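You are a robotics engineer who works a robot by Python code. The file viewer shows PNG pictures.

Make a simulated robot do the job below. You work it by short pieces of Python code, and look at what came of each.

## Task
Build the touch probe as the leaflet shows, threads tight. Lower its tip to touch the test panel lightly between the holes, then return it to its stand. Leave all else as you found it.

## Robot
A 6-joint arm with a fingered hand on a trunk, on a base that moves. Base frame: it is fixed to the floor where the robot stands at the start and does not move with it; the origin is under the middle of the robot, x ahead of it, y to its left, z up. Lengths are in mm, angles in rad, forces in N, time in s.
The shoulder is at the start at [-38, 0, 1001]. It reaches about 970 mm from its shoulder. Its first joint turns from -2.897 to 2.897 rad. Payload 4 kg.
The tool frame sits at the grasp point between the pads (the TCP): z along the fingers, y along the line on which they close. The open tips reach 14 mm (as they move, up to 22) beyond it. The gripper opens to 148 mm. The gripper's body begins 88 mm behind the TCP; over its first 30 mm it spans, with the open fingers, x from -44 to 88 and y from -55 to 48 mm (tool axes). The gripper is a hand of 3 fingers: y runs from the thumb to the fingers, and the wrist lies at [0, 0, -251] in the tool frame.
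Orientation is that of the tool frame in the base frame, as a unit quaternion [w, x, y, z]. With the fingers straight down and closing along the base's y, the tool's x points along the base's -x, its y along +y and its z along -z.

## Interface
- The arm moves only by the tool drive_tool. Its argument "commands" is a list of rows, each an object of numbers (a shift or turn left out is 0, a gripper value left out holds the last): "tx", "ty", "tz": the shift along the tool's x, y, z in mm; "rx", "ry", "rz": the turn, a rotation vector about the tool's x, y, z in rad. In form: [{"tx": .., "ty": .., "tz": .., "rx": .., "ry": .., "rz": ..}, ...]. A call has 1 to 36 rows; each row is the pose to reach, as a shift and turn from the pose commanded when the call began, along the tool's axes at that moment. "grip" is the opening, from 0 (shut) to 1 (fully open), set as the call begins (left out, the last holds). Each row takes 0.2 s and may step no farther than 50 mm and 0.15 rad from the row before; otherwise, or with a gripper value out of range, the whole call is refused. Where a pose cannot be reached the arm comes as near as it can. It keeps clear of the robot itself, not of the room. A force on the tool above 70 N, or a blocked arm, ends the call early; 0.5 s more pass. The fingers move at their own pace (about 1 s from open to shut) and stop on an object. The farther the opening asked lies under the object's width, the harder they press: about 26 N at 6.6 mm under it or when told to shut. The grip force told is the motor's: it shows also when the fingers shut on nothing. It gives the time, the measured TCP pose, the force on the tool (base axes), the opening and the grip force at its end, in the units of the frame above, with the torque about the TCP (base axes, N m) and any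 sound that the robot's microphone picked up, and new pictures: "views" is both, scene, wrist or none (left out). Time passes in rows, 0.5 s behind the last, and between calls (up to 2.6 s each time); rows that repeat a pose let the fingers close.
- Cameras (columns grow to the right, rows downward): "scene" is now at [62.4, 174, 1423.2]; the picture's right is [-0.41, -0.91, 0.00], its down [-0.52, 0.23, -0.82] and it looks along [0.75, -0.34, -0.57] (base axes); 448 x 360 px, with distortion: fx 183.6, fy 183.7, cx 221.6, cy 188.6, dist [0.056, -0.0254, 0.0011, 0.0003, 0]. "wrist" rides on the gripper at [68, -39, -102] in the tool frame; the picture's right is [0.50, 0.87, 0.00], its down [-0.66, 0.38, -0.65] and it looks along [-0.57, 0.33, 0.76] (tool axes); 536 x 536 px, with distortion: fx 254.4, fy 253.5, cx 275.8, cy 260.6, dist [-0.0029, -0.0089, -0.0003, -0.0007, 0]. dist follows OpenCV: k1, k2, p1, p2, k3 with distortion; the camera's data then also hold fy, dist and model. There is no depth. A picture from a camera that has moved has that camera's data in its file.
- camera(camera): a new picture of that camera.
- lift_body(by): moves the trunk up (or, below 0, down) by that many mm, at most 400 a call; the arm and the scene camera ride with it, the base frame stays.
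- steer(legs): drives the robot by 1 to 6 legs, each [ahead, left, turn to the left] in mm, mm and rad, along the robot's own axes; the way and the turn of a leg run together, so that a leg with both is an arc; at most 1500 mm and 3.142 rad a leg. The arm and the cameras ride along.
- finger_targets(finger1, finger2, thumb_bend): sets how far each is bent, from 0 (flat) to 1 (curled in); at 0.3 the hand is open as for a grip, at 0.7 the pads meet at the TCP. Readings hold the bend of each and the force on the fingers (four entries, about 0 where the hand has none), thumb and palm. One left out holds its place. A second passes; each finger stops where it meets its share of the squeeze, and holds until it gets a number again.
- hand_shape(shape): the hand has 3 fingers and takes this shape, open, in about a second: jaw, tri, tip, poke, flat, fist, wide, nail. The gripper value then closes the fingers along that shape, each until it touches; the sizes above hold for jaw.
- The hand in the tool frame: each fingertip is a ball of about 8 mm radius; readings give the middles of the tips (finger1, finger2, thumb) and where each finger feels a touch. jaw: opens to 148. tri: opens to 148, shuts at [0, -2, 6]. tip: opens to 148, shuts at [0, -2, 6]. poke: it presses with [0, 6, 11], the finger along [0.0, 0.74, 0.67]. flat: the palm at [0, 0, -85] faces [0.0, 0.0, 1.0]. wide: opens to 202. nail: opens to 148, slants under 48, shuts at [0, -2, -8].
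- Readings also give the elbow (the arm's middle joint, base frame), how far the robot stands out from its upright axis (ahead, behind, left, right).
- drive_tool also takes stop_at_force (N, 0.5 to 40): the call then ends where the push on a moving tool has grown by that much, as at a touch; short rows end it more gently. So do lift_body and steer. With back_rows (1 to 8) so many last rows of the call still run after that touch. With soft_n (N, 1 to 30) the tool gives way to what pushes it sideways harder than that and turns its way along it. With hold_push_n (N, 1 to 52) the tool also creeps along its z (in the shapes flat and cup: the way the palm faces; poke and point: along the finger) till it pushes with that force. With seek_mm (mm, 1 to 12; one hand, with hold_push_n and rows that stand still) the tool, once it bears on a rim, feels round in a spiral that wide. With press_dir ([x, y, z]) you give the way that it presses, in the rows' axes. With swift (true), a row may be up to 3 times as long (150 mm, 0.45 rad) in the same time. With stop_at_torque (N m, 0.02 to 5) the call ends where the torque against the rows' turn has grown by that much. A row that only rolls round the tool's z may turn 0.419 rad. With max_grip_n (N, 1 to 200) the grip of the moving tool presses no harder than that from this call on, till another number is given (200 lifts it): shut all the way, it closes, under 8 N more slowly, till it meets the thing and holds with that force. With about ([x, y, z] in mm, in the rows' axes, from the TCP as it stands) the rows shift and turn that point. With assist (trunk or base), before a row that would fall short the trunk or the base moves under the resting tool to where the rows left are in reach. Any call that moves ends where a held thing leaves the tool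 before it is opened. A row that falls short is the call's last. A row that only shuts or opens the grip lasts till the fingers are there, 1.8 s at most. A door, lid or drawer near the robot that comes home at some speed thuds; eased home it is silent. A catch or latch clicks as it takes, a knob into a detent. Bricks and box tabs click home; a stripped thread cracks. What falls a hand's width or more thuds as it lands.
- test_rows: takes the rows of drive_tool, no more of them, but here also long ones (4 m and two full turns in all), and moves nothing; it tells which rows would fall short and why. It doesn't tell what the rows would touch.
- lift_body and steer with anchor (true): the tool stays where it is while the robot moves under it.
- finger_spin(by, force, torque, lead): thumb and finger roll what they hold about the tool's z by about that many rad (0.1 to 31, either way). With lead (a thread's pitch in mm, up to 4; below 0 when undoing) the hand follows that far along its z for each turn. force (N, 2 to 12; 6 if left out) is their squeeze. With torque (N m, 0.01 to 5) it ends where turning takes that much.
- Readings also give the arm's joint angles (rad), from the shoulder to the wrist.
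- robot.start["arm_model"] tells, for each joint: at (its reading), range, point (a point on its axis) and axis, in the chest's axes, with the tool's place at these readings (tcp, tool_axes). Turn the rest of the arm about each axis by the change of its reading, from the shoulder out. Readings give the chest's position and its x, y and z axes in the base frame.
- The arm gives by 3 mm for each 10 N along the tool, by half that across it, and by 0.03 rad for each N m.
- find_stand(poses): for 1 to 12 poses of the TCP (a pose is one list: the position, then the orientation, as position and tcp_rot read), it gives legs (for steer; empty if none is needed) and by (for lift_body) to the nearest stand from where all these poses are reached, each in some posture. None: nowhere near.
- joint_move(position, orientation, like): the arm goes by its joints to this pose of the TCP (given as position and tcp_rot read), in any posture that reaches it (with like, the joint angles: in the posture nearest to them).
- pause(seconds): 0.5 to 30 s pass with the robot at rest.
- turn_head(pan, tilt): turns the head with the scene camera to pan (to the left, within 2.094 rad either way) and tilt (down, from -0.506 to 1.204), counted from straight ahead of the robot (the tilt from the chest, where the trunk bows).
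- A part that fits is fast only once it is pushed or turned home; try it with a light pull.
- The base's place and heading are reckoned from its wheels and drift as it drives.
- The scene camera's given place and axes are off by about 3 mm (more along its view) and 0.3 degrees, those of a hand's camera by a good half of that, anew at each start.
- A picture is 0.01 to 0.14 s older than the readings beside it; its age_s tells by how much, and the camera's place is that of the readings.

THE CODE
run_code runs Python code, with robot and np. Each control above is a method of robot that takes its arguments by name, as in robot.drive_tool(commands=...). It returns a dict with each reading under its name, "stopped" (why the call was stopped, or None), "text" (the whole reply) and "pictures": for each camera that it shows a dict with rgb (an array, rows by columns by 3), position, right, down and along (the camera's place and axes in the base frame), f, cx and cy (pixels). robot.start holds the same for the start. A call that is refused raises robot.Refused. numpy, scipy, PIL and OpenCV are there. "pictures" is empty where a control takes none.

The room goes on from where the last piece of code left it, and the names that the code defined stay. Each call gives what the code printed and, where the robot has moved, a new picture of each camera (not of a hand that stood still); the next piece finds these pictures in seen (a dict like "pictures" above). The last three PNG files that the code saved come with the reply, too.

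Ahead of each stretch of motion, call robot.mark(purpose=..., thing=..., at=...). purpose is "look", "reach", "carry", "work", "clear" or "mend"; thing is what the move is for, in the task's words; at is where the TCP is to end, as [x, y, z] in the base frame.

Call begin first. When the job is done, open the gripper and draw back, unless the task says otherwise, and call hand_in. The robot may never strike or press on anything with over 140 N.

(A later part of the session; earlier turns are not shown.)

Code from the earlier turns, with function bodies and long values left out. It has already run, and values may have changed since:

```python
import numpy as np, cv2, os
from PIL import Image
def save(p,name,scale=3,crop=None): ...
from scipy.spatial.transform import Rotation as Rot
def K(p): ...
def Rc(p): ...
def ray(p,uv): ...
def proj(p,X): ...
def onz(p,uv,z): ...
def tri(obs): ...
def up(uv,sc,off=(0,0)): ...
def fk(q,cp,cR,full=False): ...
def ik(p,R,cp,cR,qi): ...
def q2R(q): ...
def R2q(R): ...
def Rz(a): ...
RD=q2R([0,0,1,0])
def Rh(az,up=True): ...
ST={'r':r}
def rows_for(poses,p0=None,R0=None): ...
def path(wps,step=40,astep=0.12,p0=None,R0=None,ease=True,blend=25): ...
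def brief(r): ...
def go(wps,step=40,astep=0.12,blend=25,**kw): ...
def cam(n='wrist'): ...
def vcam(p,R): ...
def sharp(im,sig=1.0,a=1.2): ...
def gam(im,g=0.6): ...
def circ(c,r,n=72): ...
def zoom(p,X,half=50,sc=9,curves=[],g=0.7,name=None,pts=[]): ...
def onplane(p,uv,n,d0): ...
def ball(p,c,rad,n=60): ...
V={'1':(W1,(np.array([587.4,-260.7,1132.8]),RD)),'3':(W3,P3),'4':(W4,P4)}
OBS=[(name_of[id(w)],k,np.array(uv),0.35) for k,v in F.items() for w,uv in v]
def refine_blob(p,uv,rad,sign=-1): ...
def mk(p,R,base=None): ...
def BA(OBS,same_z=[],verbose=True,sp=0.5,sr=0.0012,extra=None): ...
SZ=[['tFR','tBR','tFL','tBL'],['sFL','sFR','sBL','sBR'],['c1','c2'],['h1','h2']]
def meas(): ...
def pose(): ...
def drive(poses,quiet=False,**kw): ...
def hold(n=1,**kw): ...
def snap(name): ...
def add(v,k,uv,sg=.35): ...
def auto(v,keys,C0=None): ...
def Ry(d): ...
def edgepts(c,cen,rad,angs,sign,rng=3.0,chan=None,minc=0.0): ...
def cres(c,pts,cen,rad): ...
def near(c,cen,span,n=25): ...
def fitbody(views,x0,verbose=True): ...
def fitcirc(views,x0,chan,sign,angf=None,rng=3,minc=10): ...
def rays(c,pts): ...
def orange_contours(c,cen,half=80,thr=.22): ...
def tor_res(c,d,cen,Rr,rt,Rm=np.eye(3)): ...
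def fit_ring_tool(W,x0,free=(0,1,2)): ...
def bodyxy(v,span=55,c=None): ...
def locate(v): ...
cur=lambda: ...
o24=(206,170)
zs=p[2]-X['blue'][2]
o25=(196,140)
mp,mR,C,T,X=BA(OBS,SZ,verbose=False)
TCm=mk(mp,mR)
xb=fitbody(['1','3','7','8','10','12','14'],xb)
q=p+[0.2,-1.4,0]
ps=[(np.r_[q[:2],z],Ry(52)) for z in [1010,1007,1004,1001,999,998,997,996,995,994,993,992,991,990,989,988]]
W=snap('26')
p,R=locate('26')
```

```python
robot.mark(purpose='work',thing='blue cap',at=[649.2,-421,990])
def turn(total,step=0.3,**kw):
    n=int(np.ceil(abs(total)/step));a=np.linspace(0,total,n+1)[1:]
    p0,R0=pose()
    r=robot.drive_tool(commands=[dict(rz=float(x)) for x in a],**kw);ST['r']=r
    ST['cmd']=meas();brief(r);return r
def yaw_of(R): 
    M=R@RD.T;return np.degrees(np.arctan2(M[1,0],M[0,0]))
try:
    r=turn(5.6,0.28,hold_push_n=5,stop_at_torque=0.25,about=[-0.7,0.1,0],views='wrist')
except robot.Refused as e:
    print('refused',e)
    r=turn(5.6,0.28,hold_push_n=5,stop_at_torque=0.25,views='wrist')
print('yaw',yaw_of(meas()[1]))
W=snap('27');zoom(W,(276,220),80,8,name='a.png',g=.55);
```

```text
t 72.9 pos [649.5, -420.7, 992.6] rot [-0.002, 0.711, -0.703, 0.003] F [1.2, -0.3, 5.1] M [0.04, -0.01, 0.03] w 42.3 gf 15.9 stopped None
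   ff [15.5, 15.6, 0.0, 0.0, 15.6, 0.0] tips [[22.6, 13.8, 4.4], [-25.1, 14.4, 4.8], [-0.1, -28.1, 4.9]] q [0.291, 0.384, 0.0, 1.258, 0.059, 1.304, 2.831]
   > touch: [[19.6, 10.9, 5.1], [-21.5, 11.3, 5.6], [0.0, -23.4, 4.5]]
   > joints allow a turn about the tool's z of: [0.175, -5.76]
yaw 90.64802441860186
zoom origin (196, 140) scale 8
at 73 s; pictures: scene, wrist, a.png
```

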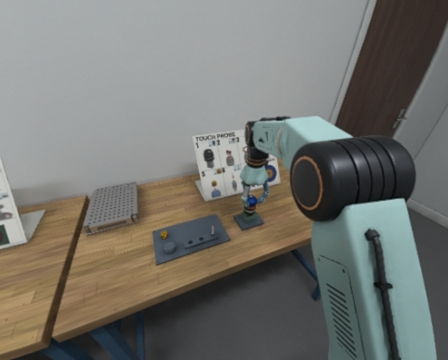

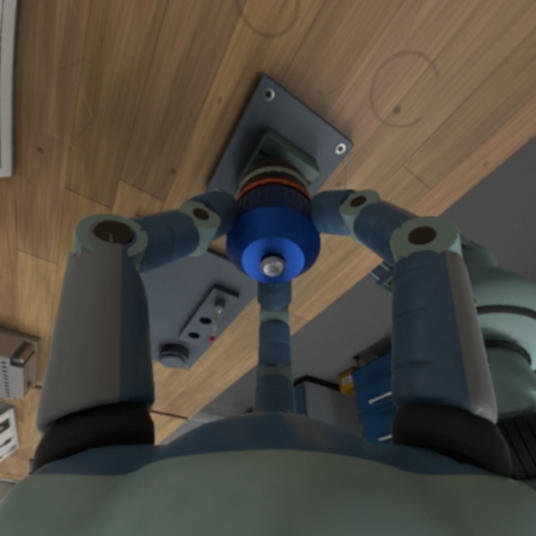

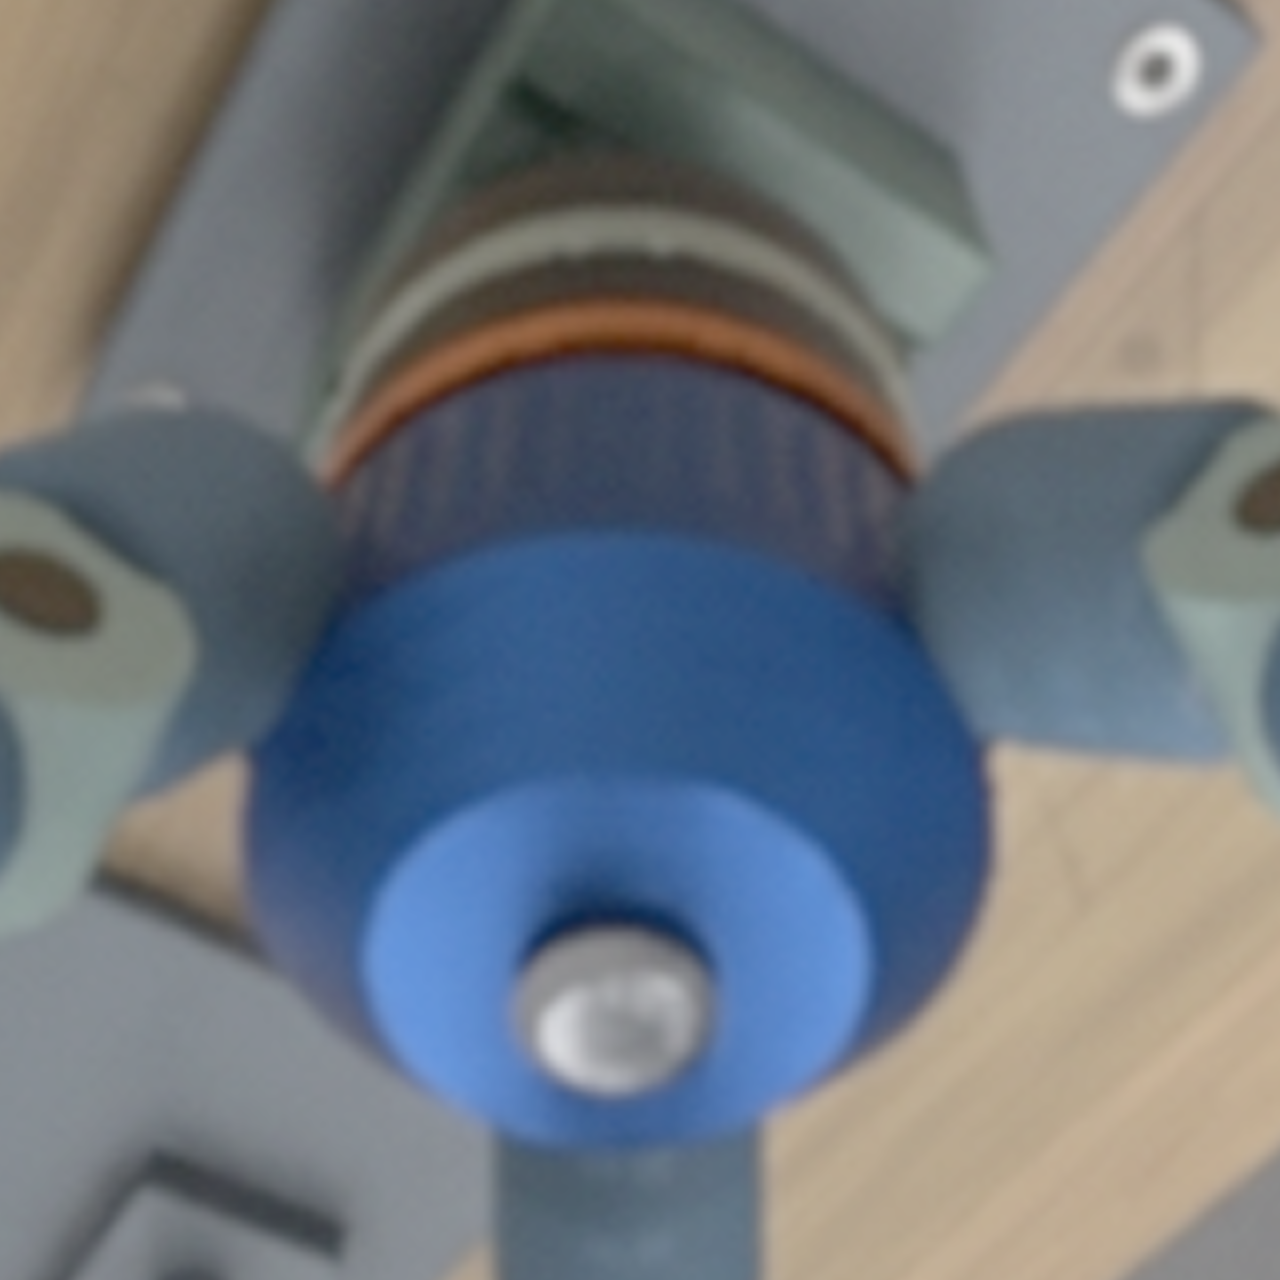

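```python
auto('27',['sFR']);add('27','sFL',up((1157,70),8,o25),.5);p,R=locate('27');print('body',bodyxy('27'))
def unwind(total,grip,dz=0.0,about=None,step=.41):
    n=int(np.ceil(abs(total)/step));a=np.linspace(0,total,n+1)[1:]
    rows=[dict(tz=dz*.5,rz=0.0),dict(tz=dz,rz=0.0)]+[dict(tz=dz,rz=float(-x)) for x in a]
    kw={} if about is None else dict(about=about)
    r=robot.drive_tool(commands=rows,grip=grip,**kw);ST['r']=r;ST['cmd']=meas();brief(r);return r
r=unwind(5.6,0.39,dz=-0.8,about=[-0.7,0.1,0])
r=robot.drive_tool(commands=[{}],grip=0,max_grip_n=20);ST['r']=r;brief(r)
r=turn(5.6,0.35,hold_push_n=4,stop_at_torque=0.25,about=[-0.7,0.1,0],views='wrist')
print('yaw',yaw_of(meas()[1]))
W=snap('28');zoom(W,(276,220),80,8,name='a.png',g=.55);
```

```text
27 sFR [339.89 148.31] [-1.21  1.84]
located 27 [ 649.81 -421.4   992.95] cost 550.3202382311503
body [ 649.73 -419.84]
t 77.6 pos [648.2, -421.3, 990.4] rot [0.001, -0.439, 0.899, -0.001] F [-0.4, -0.1, 0.6] M [0.03, 0.0, 0.01] w 59.1 gf 0.0 stopped None
   ff [0.1, 0.0, 0.0, 0.0, 0.0, 0.1] tips [[32.4, 17.8, 6.9], [-32.0, 18.8, 6.3], [-0.2, -36.2, 6.0]] q [0.291, 0.386, 0.0, 1.257, 0.059, 1.309, -2.782]
   > joints allow a turn about the tool's z of: [5.76, -0.175]
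t 79.1 pos [648.1, -420.9, 989.9] rot [0.001, -0.437, 0.9, -0.001] F [1.1, 0.4, 0.5] M [0.03, 0.0, 0.0] w 44.2 gf 20.3 stopped None
   ff [15.8, 16.9, 0.0, 0.0, 16.8, 0.0] tips [[24.1, 14.0, 5.6], [-24.5, 14.7, 5.3], [0.5, -27.6, 4.2]] q [0.291, 0.384, 0.0, 1.26, 0.059, 1.306, -2.777]
   > mean force: [0.06, 0.21, -0.32]
   > touch: [[19.0, 12.1, 5.7], [-21.6, 12.1, 5.5], [1.0, -24.6, 5.1]]
   > joints allow a turn about the tool's z of: [5.76, -0.175]
t 82.8 pos [649.4, -421.3, 989.3] rot [-0.002, 0.712, -0.702, 0.002] F [0.4, -1.5, 2.4] M [0.04, 0.04, 0.05] w 44.1 gf 19.8 stopped None
   ff [16.6, 18.7, 0.1, 0.0, 18.4, 0.0] tips [[24.1, 14.0, 5.6], [-24.5, 14.7, 5.3], [0.5, -27.6, 4.2]] q [0.29, 0.382, 0.0, 1.267, 0.061, 1.295, 2.827]
   > touch: [[19.0, 12.0, 5.6], [-22.5, 11.8, 4.9], [1.0, -24.2, 5.2]]
   > joints allow a turn about the tool's z of: [0.175, -5.76]
yaw 90.81038707027491
zoom origin (196, 140) scale 8
at 83 s; pictures: scene, wrist, a.png
```

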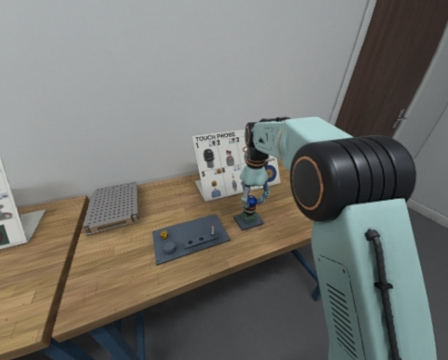

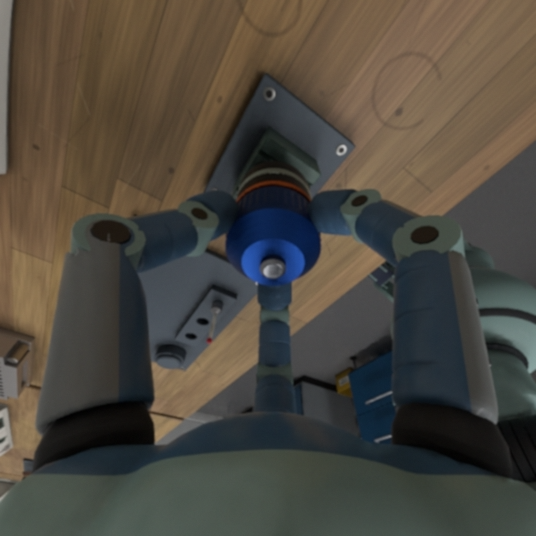

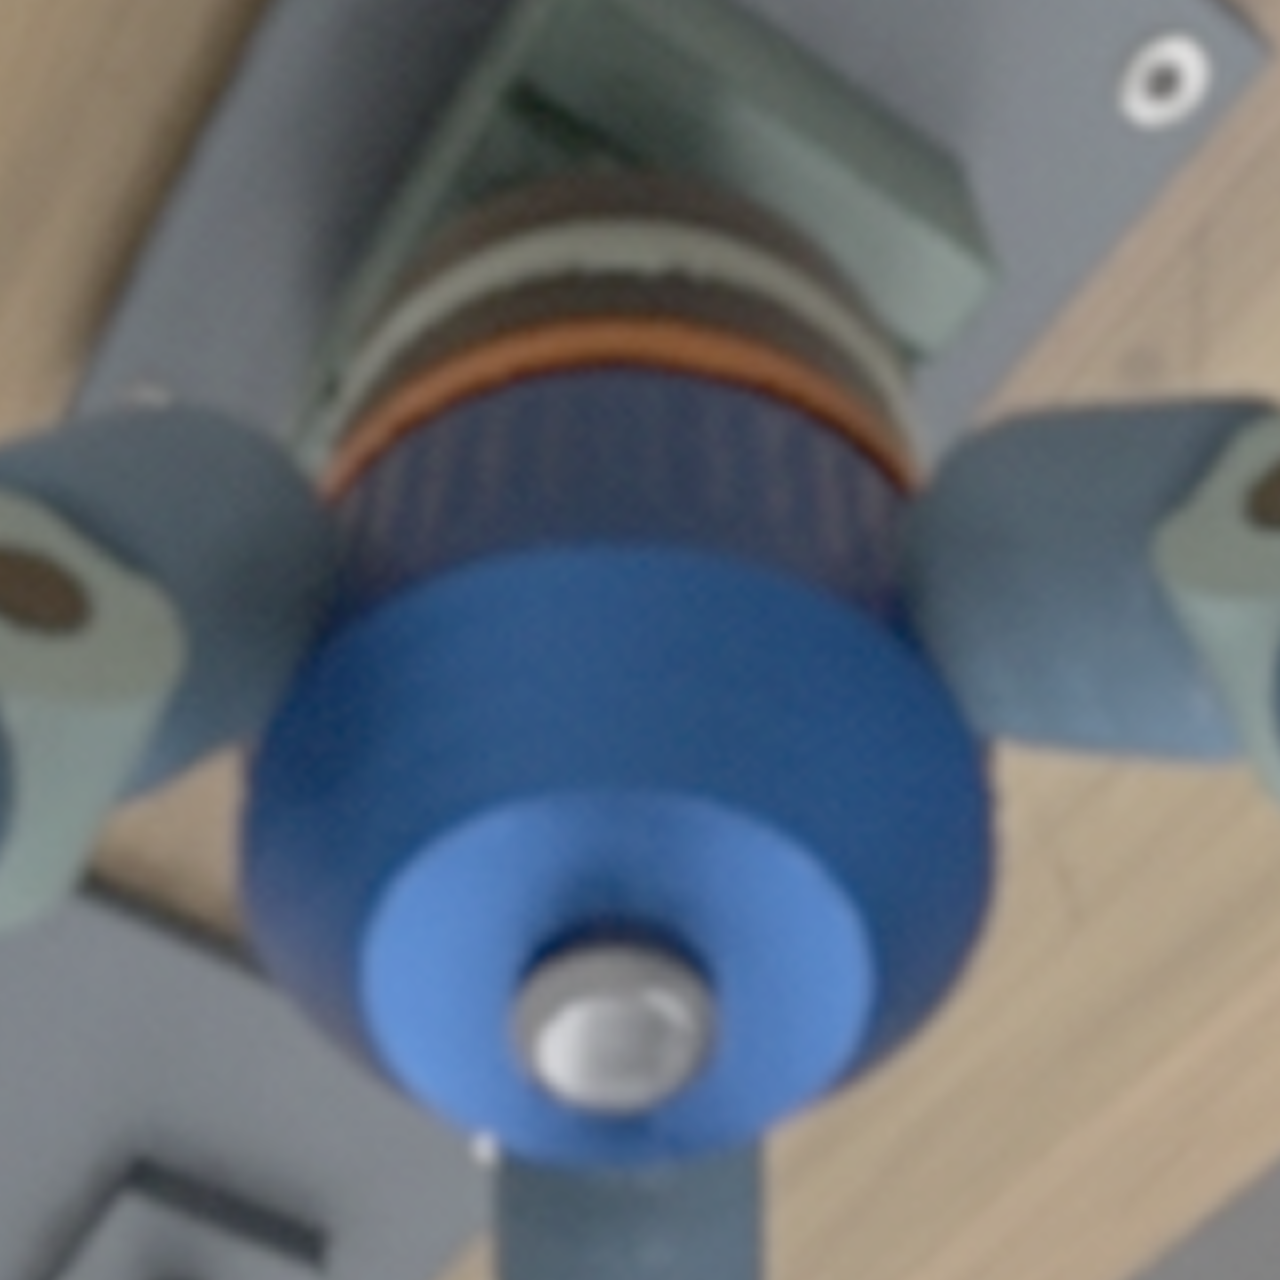

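```python
OBS[:]=[o_ for o_ in OBS if not(o_[0]=='27' and o_[1]=='sFL')]
r=unwind(5.6,0.39,dz=-2.0,about=[-0.7,0.1,0])
r=robot.drive_tool(commands=[{}],grip=0,max_grip_n=20);ST['r']=r;brief(r)
r=turn(5.6,0.35,hold_push_n=4,stop_at_torque=0.25,about=[-0.7,0.1,0],views='wrist')
print('yaw',yaw_of(meas()[1]))
W=snap('29');zoom(W,(276,220),80,8,name='a.png',g=.55);
```

```text
t 87.1 pos [648.9, -421.1, 989.7] rot [0.003, -0.437, 0.899, 0.002] F [-1.0, -0.2, 0.0] M [0.02, 0.03, 0.02] w 59.4 gf 0.0 stopped None
   ff [0.0, 0.1, 0.1, 0.0, 0.0, 0.0] tips [[32.0, 18.2, 4.7], [-31.9, 18.9, 4.5], [0.4, -36.5, 6.3]] q [0.293, 0.384, 0.0, 1.258, 0.065, 1.306, -2.782]
   > joints allow a turn about the tool's z of: [5.76, -0.175]
t 88.6 pos [648.6, -421.0, 989.3] rot [0.003, -0.435, 0.9, 0.001] F [0.1, -0.7, -0.7] M [0.03, -0.01, -0.03] w 43.4 gf 19.9 stopped None
   ff [16.4, 16.9, 0.1, 0.0, 16.3, 0.0] tips [[24.0, 13.9, 5.2], [-25.2, 15.5, 4.6], [-0.5, -26.6, 5.0]] q [0.293, 0.384, 0.0, 1.262, 0.065, 1.304, -2.777]
   > mean force: [0.02, 0.22, 0.36]
   > touch: [[21.4, 11.1, 5.6], [-20.8, 12.8, 5.1], [-0.7, -22.8, 4.5]]
   > joints allow a turn about the tool's z of: [5.76, -0.175]
t 92.5 pos [649.2, -420.5, 988.2] rot [-0.004, 0.713, -0.701, 0.001] F [0.9, 0.5, 3.1] M [-0.01, -0.04, -0.01] w 44.1 gf 19.6 stopped None
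   ff [16.5, 19.2, 0.0, 0.0, 18.0, 0.0] tips [[24.3, 14.2, 4.9], [-25.2, 15.5, 4.6], [-0.5, -26.6, 5.0]] q [0.293, 0.387, 0.0, 1.26, 0.065, 1.302, 2.822]
   > touch: [[20.4, 11.2, 4.9], [-20.5, 13.0, 5.4], [-0.7, -22.7, 4.4]]
   > joints allow a turn about the tool's z of: [0.175, -5.76]
yaw 90.97331685495732
zoom origin (196, 140) scale 8
at 92 s; pictures: scene, wrist, a.png
```

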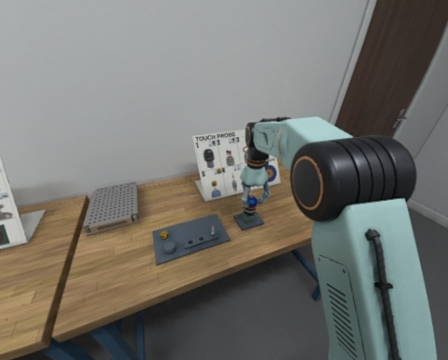

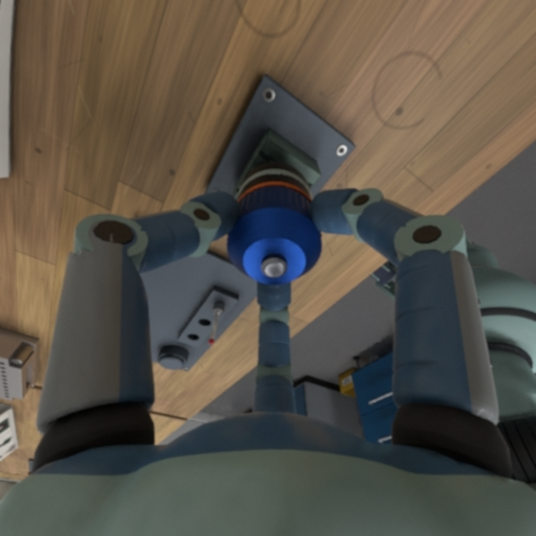

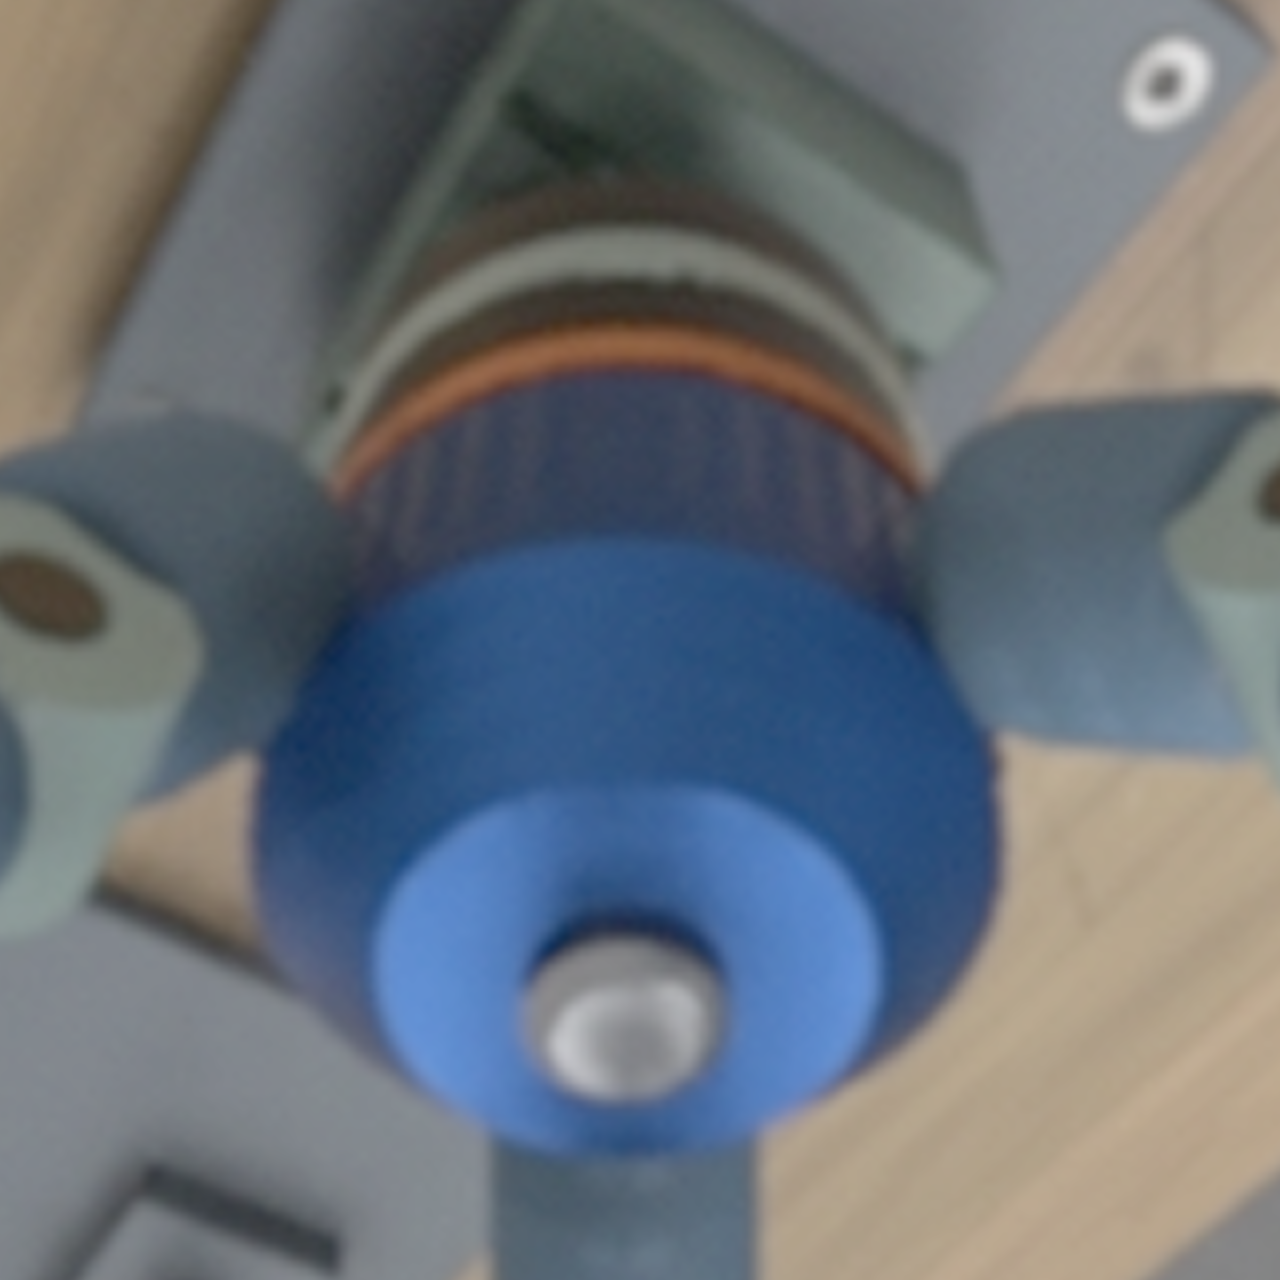

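```python
r=unwind(5.6,0.39,dz=-1.2,about=[-0.5,0.1,0])
r=robot.drive_tool(commands=[{}],grip=0,max_grip_n=24);ST['r']=r;brief(r)
r=turn(5.6,0.25,hold_push_n=4,stop_at_torque=0.25,about=[-0.5,0.1,0],views='wrist')
print('yaw',yaw_of(meas()[1]))
W=snap('30');zoom(W,(276,220),80,8,name='a.png',g=.55);
```

```text
t 96.8 pos [649.0, -421.8, 988.9] rot [0.003, -0.441, 0.897, -0.001] F [-1.1, -0.2, -0.9] M [0.03, 0.0, 0.0] w 59.2 gf 0.1 stopped None
   ff [0.0, 0.1, 0.0, 0.0, 0.0, 0.0] tips [[31.6, 18.0, 6.0], [-32.3, 19.1, 5.3], [0.0, -36.7, 5.1]] q [0.293, 0.386, 0.0, 1.264, 0.059, 1.3, -2.786]
   > joints allow a turn about the tool's z of: [5.76, -0.175]
t 98.0 pos [647.8, -422.7, 986.9] rot [0.002, -0.439, 0.899, 0.0] F [-0.3, 0.5, 0.0] M [0.01, 0.0, -0.01] w 41.5 gf 23.9 stopped None
   ff [20.4, 21.2, 0.0, 0.0, 20.8, 0.0] tips [[23.1, 13.8, 4.9], [-25.8, 15.5, 4.7], [0.0, -26.4, 5.5]] q [0.293, 0.386, 0.0, 1.265, 0.061, 1.297, -2.782]
   > mean force: [-0.01, 0.25, 0.14]
   > touch: [[18.6, 10.8, 4.6], [-21.5, 13.0, 4.7], [0.6, -22.0, 5.5]]
   > joints allow a turn about the tool's z of: [5.76, -0.175]
t 100.4 pos [647.3, -420.1, 987.1] rot [0.002, 0.484, 0.875, 0.001] F [-0.1, 1.4, 1.5] M [0.03, 0.04, 0.15] w 41.9 gf 24.6 stopped stopped in row 9: the torque grew by the amount asked; the commanded pose is now the measured one
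   ff [23.3, 23.4, 0.0, 0.0, 23.2, 0.1] tips [[24.7, 11.9, 6.3], [-24.1, 16.0, 4.6], [0.0, -26.4, 5.5]] q [0.29, 0.382, 0.0, 1.274, 0.059, 1.293, -0.859]
   > touch: [[21.4, 10.9, 5.9], [-20.0, 13.5, 5.6], [0.5, -21.8, 5.6]]
   > joints allow a turn about the tool's z of: [3.84, -2.094]
   > stopped in row 9: the torque grew by the amount asked; the commanded pose is now the measured one
yaw -57.897990720592524
zoom origin (196, 140) scale 8
at 100 s; pictures: scene, wrist, a.png
```

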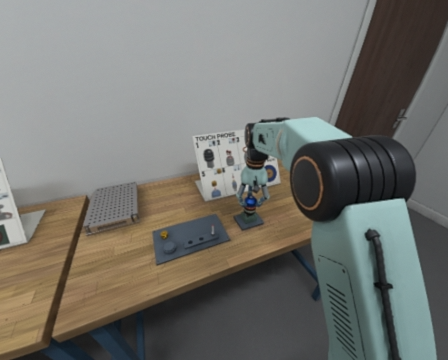

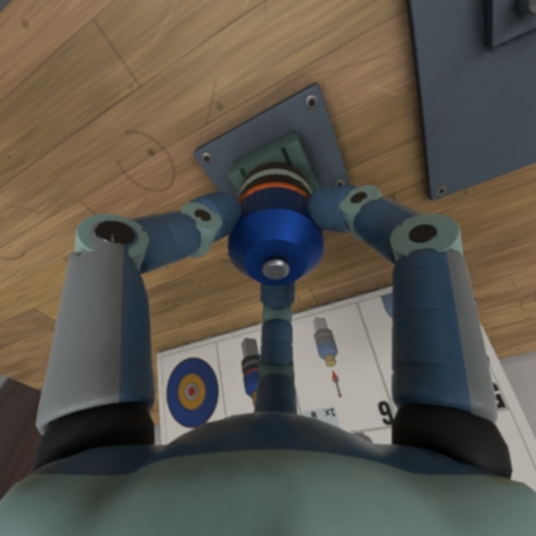

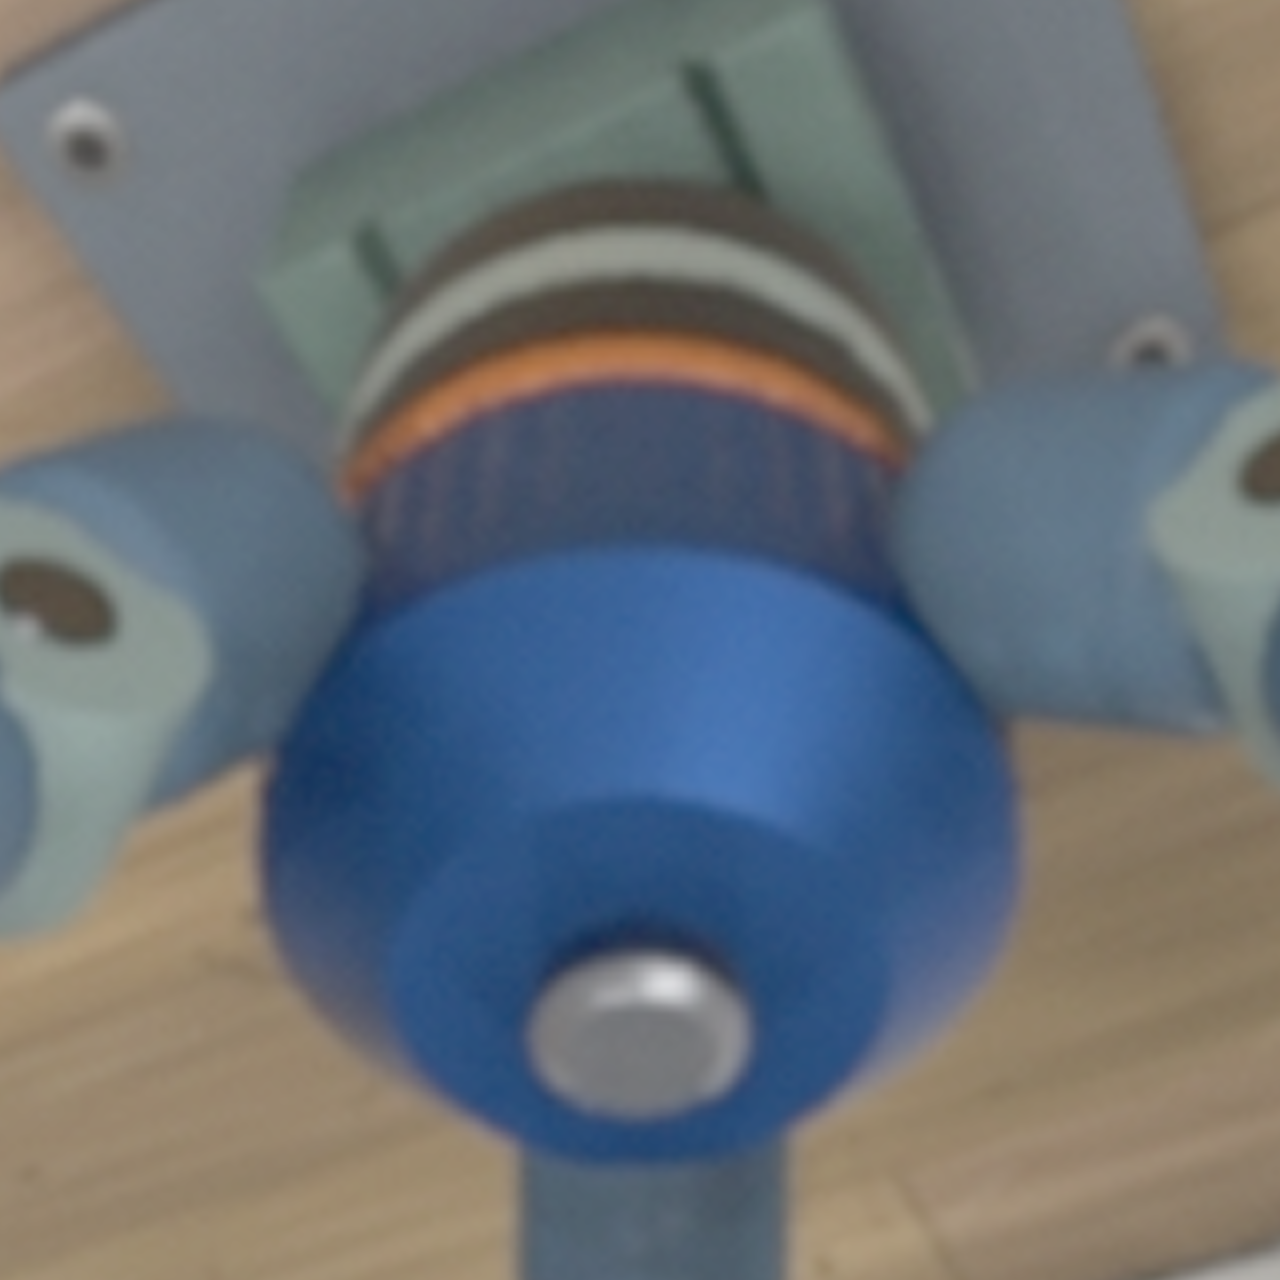

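```python
y0=yaw_of(meas()[1])
r=turn(0.8,0.04,stop_at_torque=0.35,views='wrist')
print('turned',np.radians(y0-yaw_of(meas()[1])))
W=snap('31');zoom(W,(276,220),80,8,name='a.png',g=.55);
```

```text
t 103.6 pos [648.5, -419.2, 988.1] rot [0.001, 0.577, 0.817, 0.001] F [-1.0, 1.0, -0.8] M [-0.01, 0.01, 0.48] w 41.3 gf 24.2 stopped stopped in row 7: the torque grew by the amount asked; the commanded pose is now the measured one
   ff [22.4, 24.8, 0.1, 0.1, 23.2, 0.0] tips [[23.6, 13.4, 5.3], [-25.2, 14.6, 6.6], [0.0, -26.4, 5.5]] q [0.288, 0.38, 0.0, 1.278, 0.059, 1.29, -0.637]
   > touch: [[19.8, 10.9, 4.9], [-21.1, 13.2, 6.3], [0.3, -22.4, 5.5]]
   > joints allow a turn about the tool's z of: [3.491, -2.269]
   > stopped in row 7: the torque grew by the amount asked; the commanded pose is now the measured one
turned 0.21929647296901422
zoom origin (196, 140) scale 8
at 104 s; pictures: scene, wrist, a.png
```

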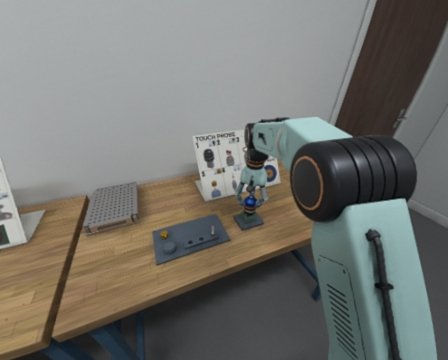

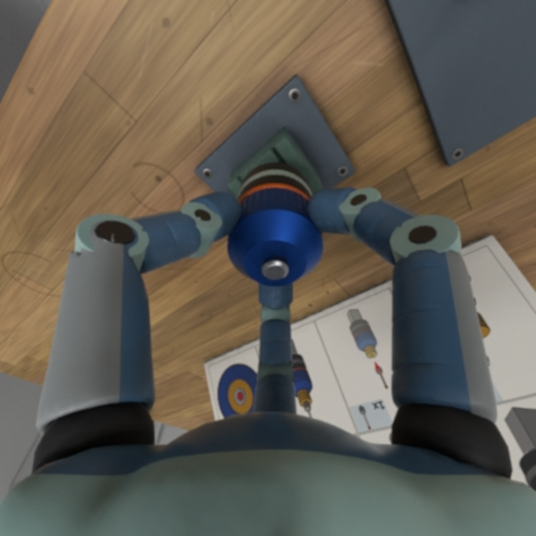

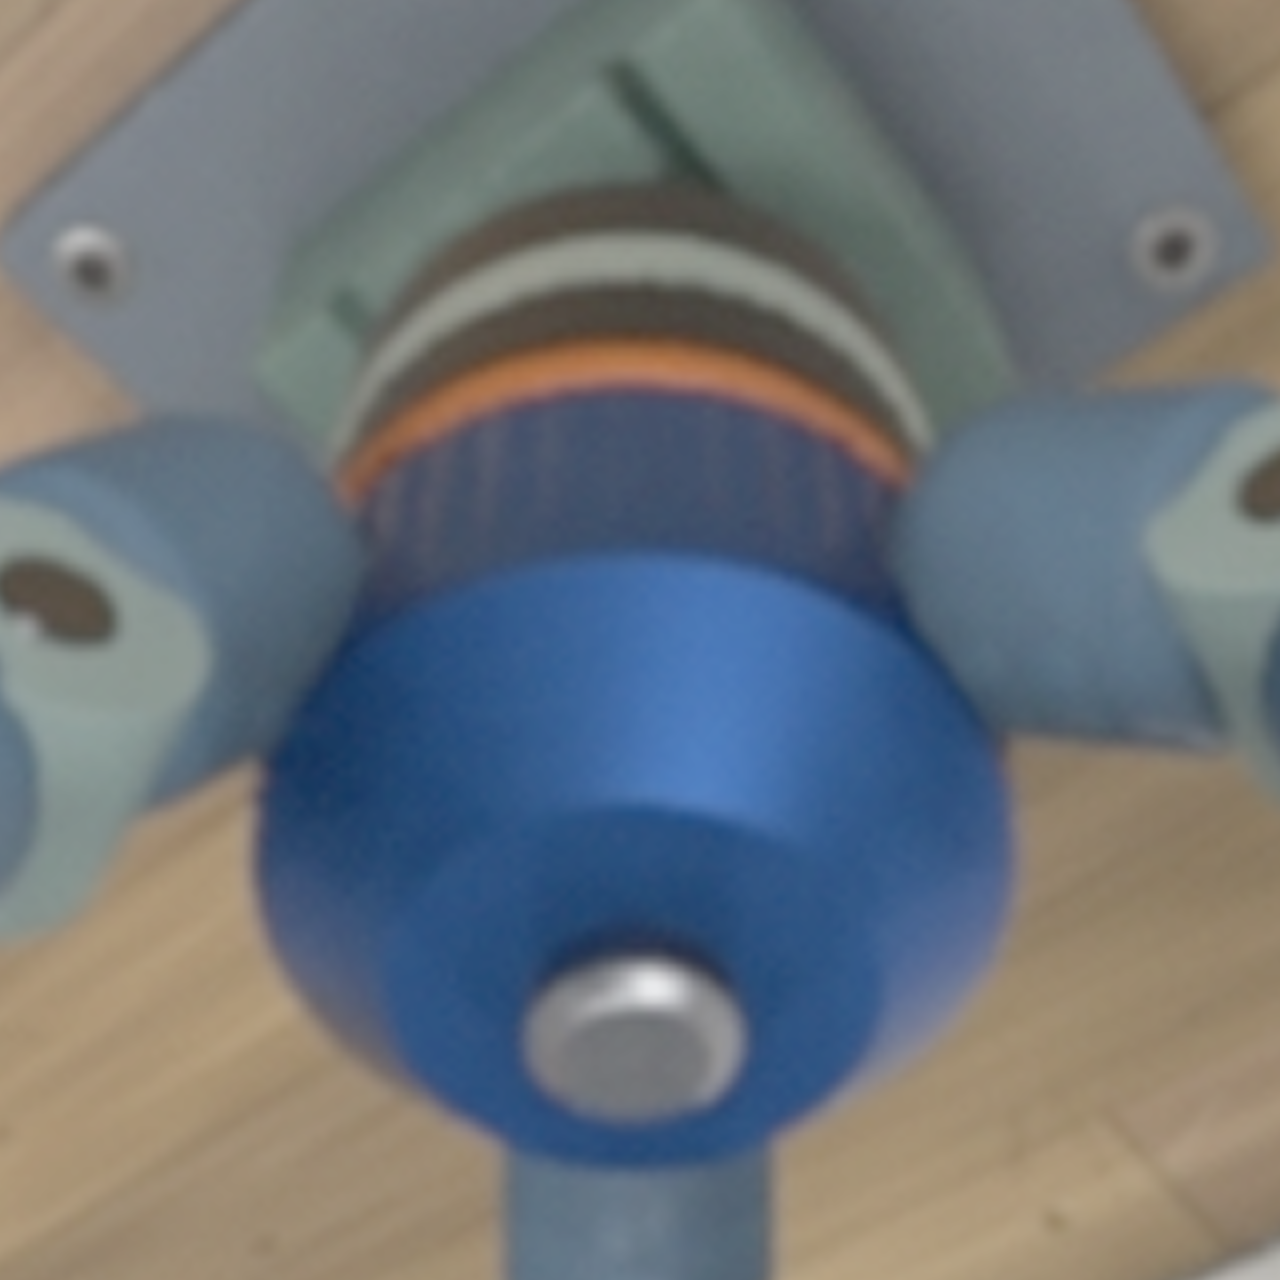

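```python
y0=yaw_of(meas()[1])
r=turn(0.36,0.04,stop_at_torque=0.33,views='wrist')
print('turned',np.radians(y0-yaw_of(meas()[1])))
W=snap('32');zoom(W,(276,220),80,8,name='a.png',g=.55);
```

```text
t 107.1 pos [647.0, -418.4, 987.4] rot [0.002, 0.699, 0.715, 0.0] F [1.0, 1.4, 0.4] M [-0.03, 0.01, 0.67] w 41.3 gf 23.9 stopped stopped in row 9: the torque grew by the amount asked; the commanded pose is now the measured one
   ff [22.6, 25.3, 0.0, 0.0, 22.7, 0.1] tips [[22.8, 13.6, 4.8], [-25.2, 14.6, 6.6], [0.0, -26.4, 5.5]] q [0.284, 0.382, 0.0, 1.274, 0.054, 1.293, -0.318]
   > touch: [[19.5, 12.0, 6.0], [-22.0, 13.5, 6.9], [0.1, -21.2, 5.4]]
   > joints allow a turn about the tool's z of: [3.316, -2.618]
   > stopped in row 9: the torque grew by the amount asked; the commanded pose is now the measured one
turned 0.31836341642229427
zoom origin (196, 140) scale 8
at 107 s; pictures: scene, wrist, a.png
```

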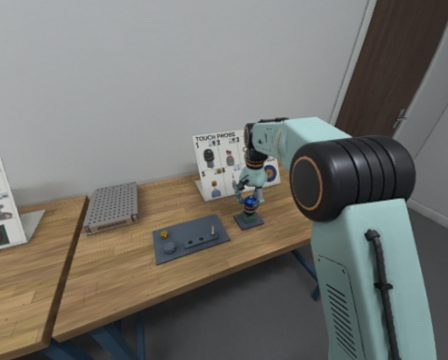

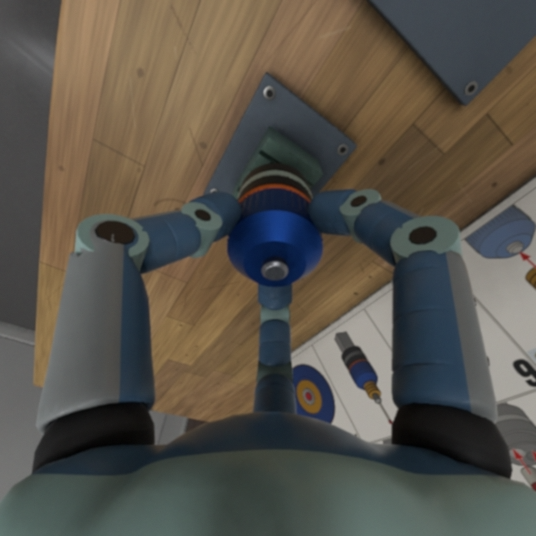

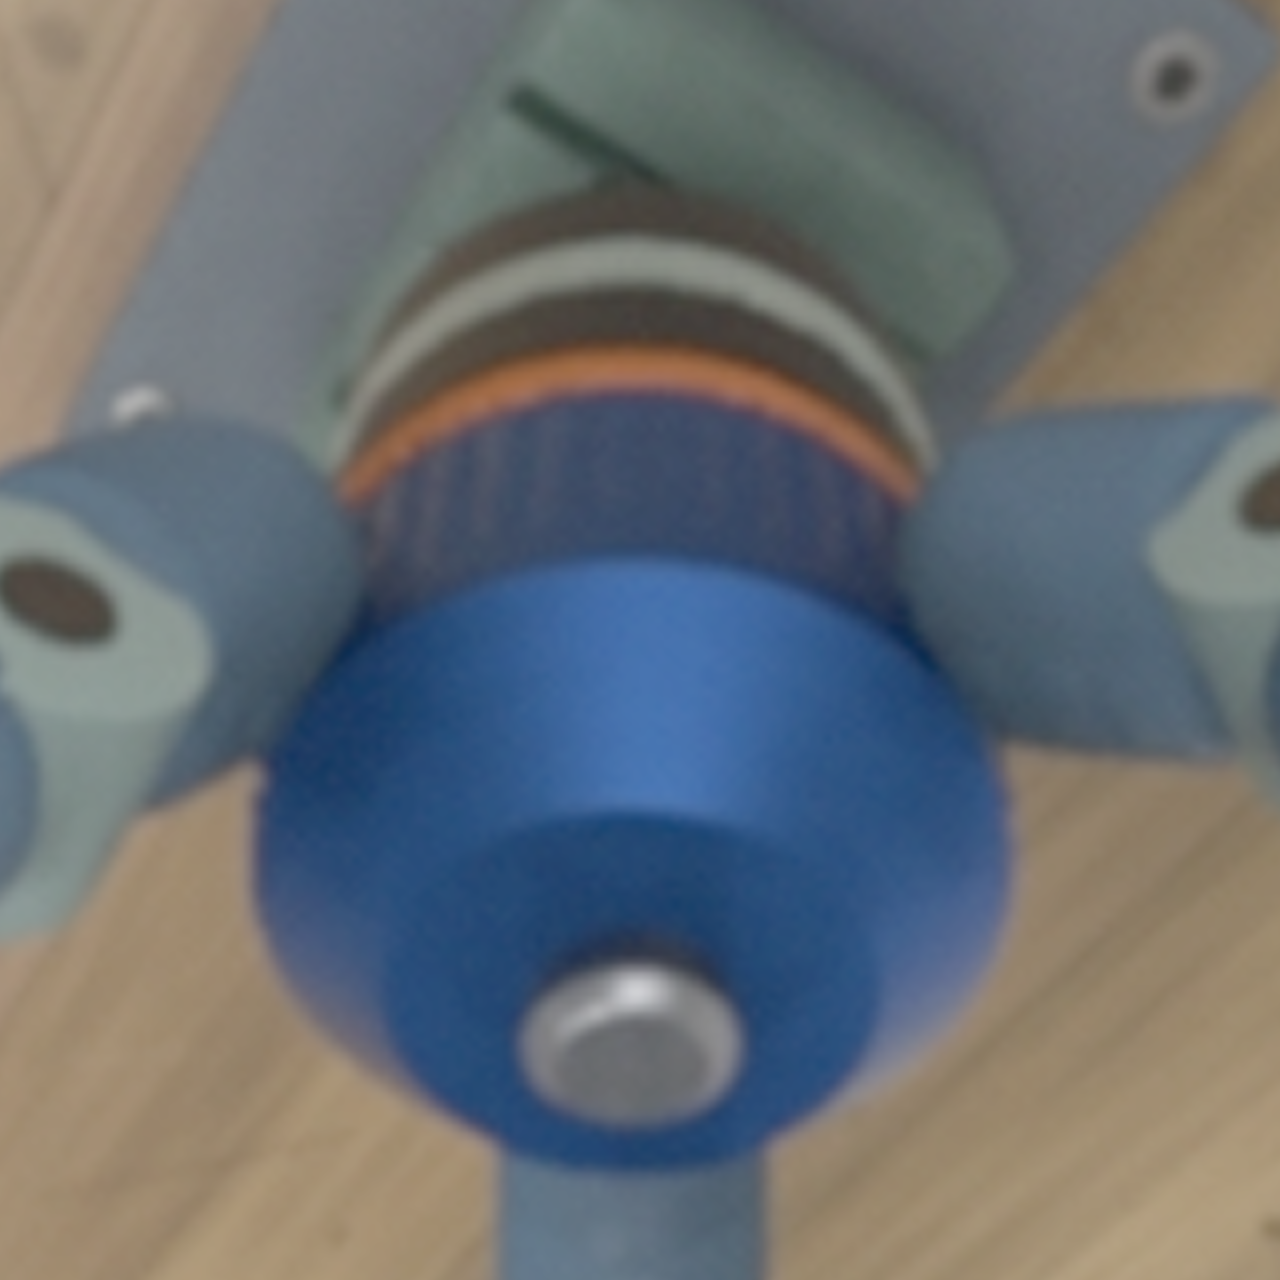

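```python
robot.mark(purpose='clear',thing='blue cap',at=[648,-419.5,1045])
p,R=meas();ST['cmd']=(p,R)
ps=[(p,R)]*3+path([(p+[0,0,20],R),(np.array([649,-419.8,1048]),Ry(-60))],step=25,blend=8,p0=p,R0=R)
r=drive(ps,grip=0.40,views='wrist')
W=snap('33');zoom(W,(276,200),60,10,name='a.png',g=.55);
bb=X['brass']
ims=[zoom(C[v],bb-[0,0,9],h,sc,curves=[circ(bb,12.3),circ(np.r_[bb[:2],887.5],12.3),circ(bb,2)],g=.6) for v,h,sc in[('15',33,12),('11',33,12)]]
Image.fromarray(np.hstack(ims)).save('b.png')
```

```text
t 110.0 pos [651.3, -419.4, 1047.7] rot [0.001, 0.508, 0.861, 0.0] F [-0.4, -0.2, -0.2] M [0.03, -0.01, 0.03] w 60.0 gf 0.0 stopped None
   ff [0.1, 0.0, 0.0, 0.0, 0.0, 0.0] tips [[32.3, 19.1, 5.5], [-32.3, 19.3, 6.0], [0.7, -37.9, 6.4]] q [0.293, 0.377, 0.0, 1.105, 0.058, 1.47, -0.799]
   > joints allow a turn about the tool's z of: [3.665, -2.094]
   meas-cmd [ 2.3  0.4 -0.3] [ -1.    -1.73 -18.89]
zoom origin (216, 140) scale 10
zoom origin (178, 229) scale 12
zoom origin (319, 269) scale 12
at 110 s; pictures: scene, wrist, a.png, b.png
```

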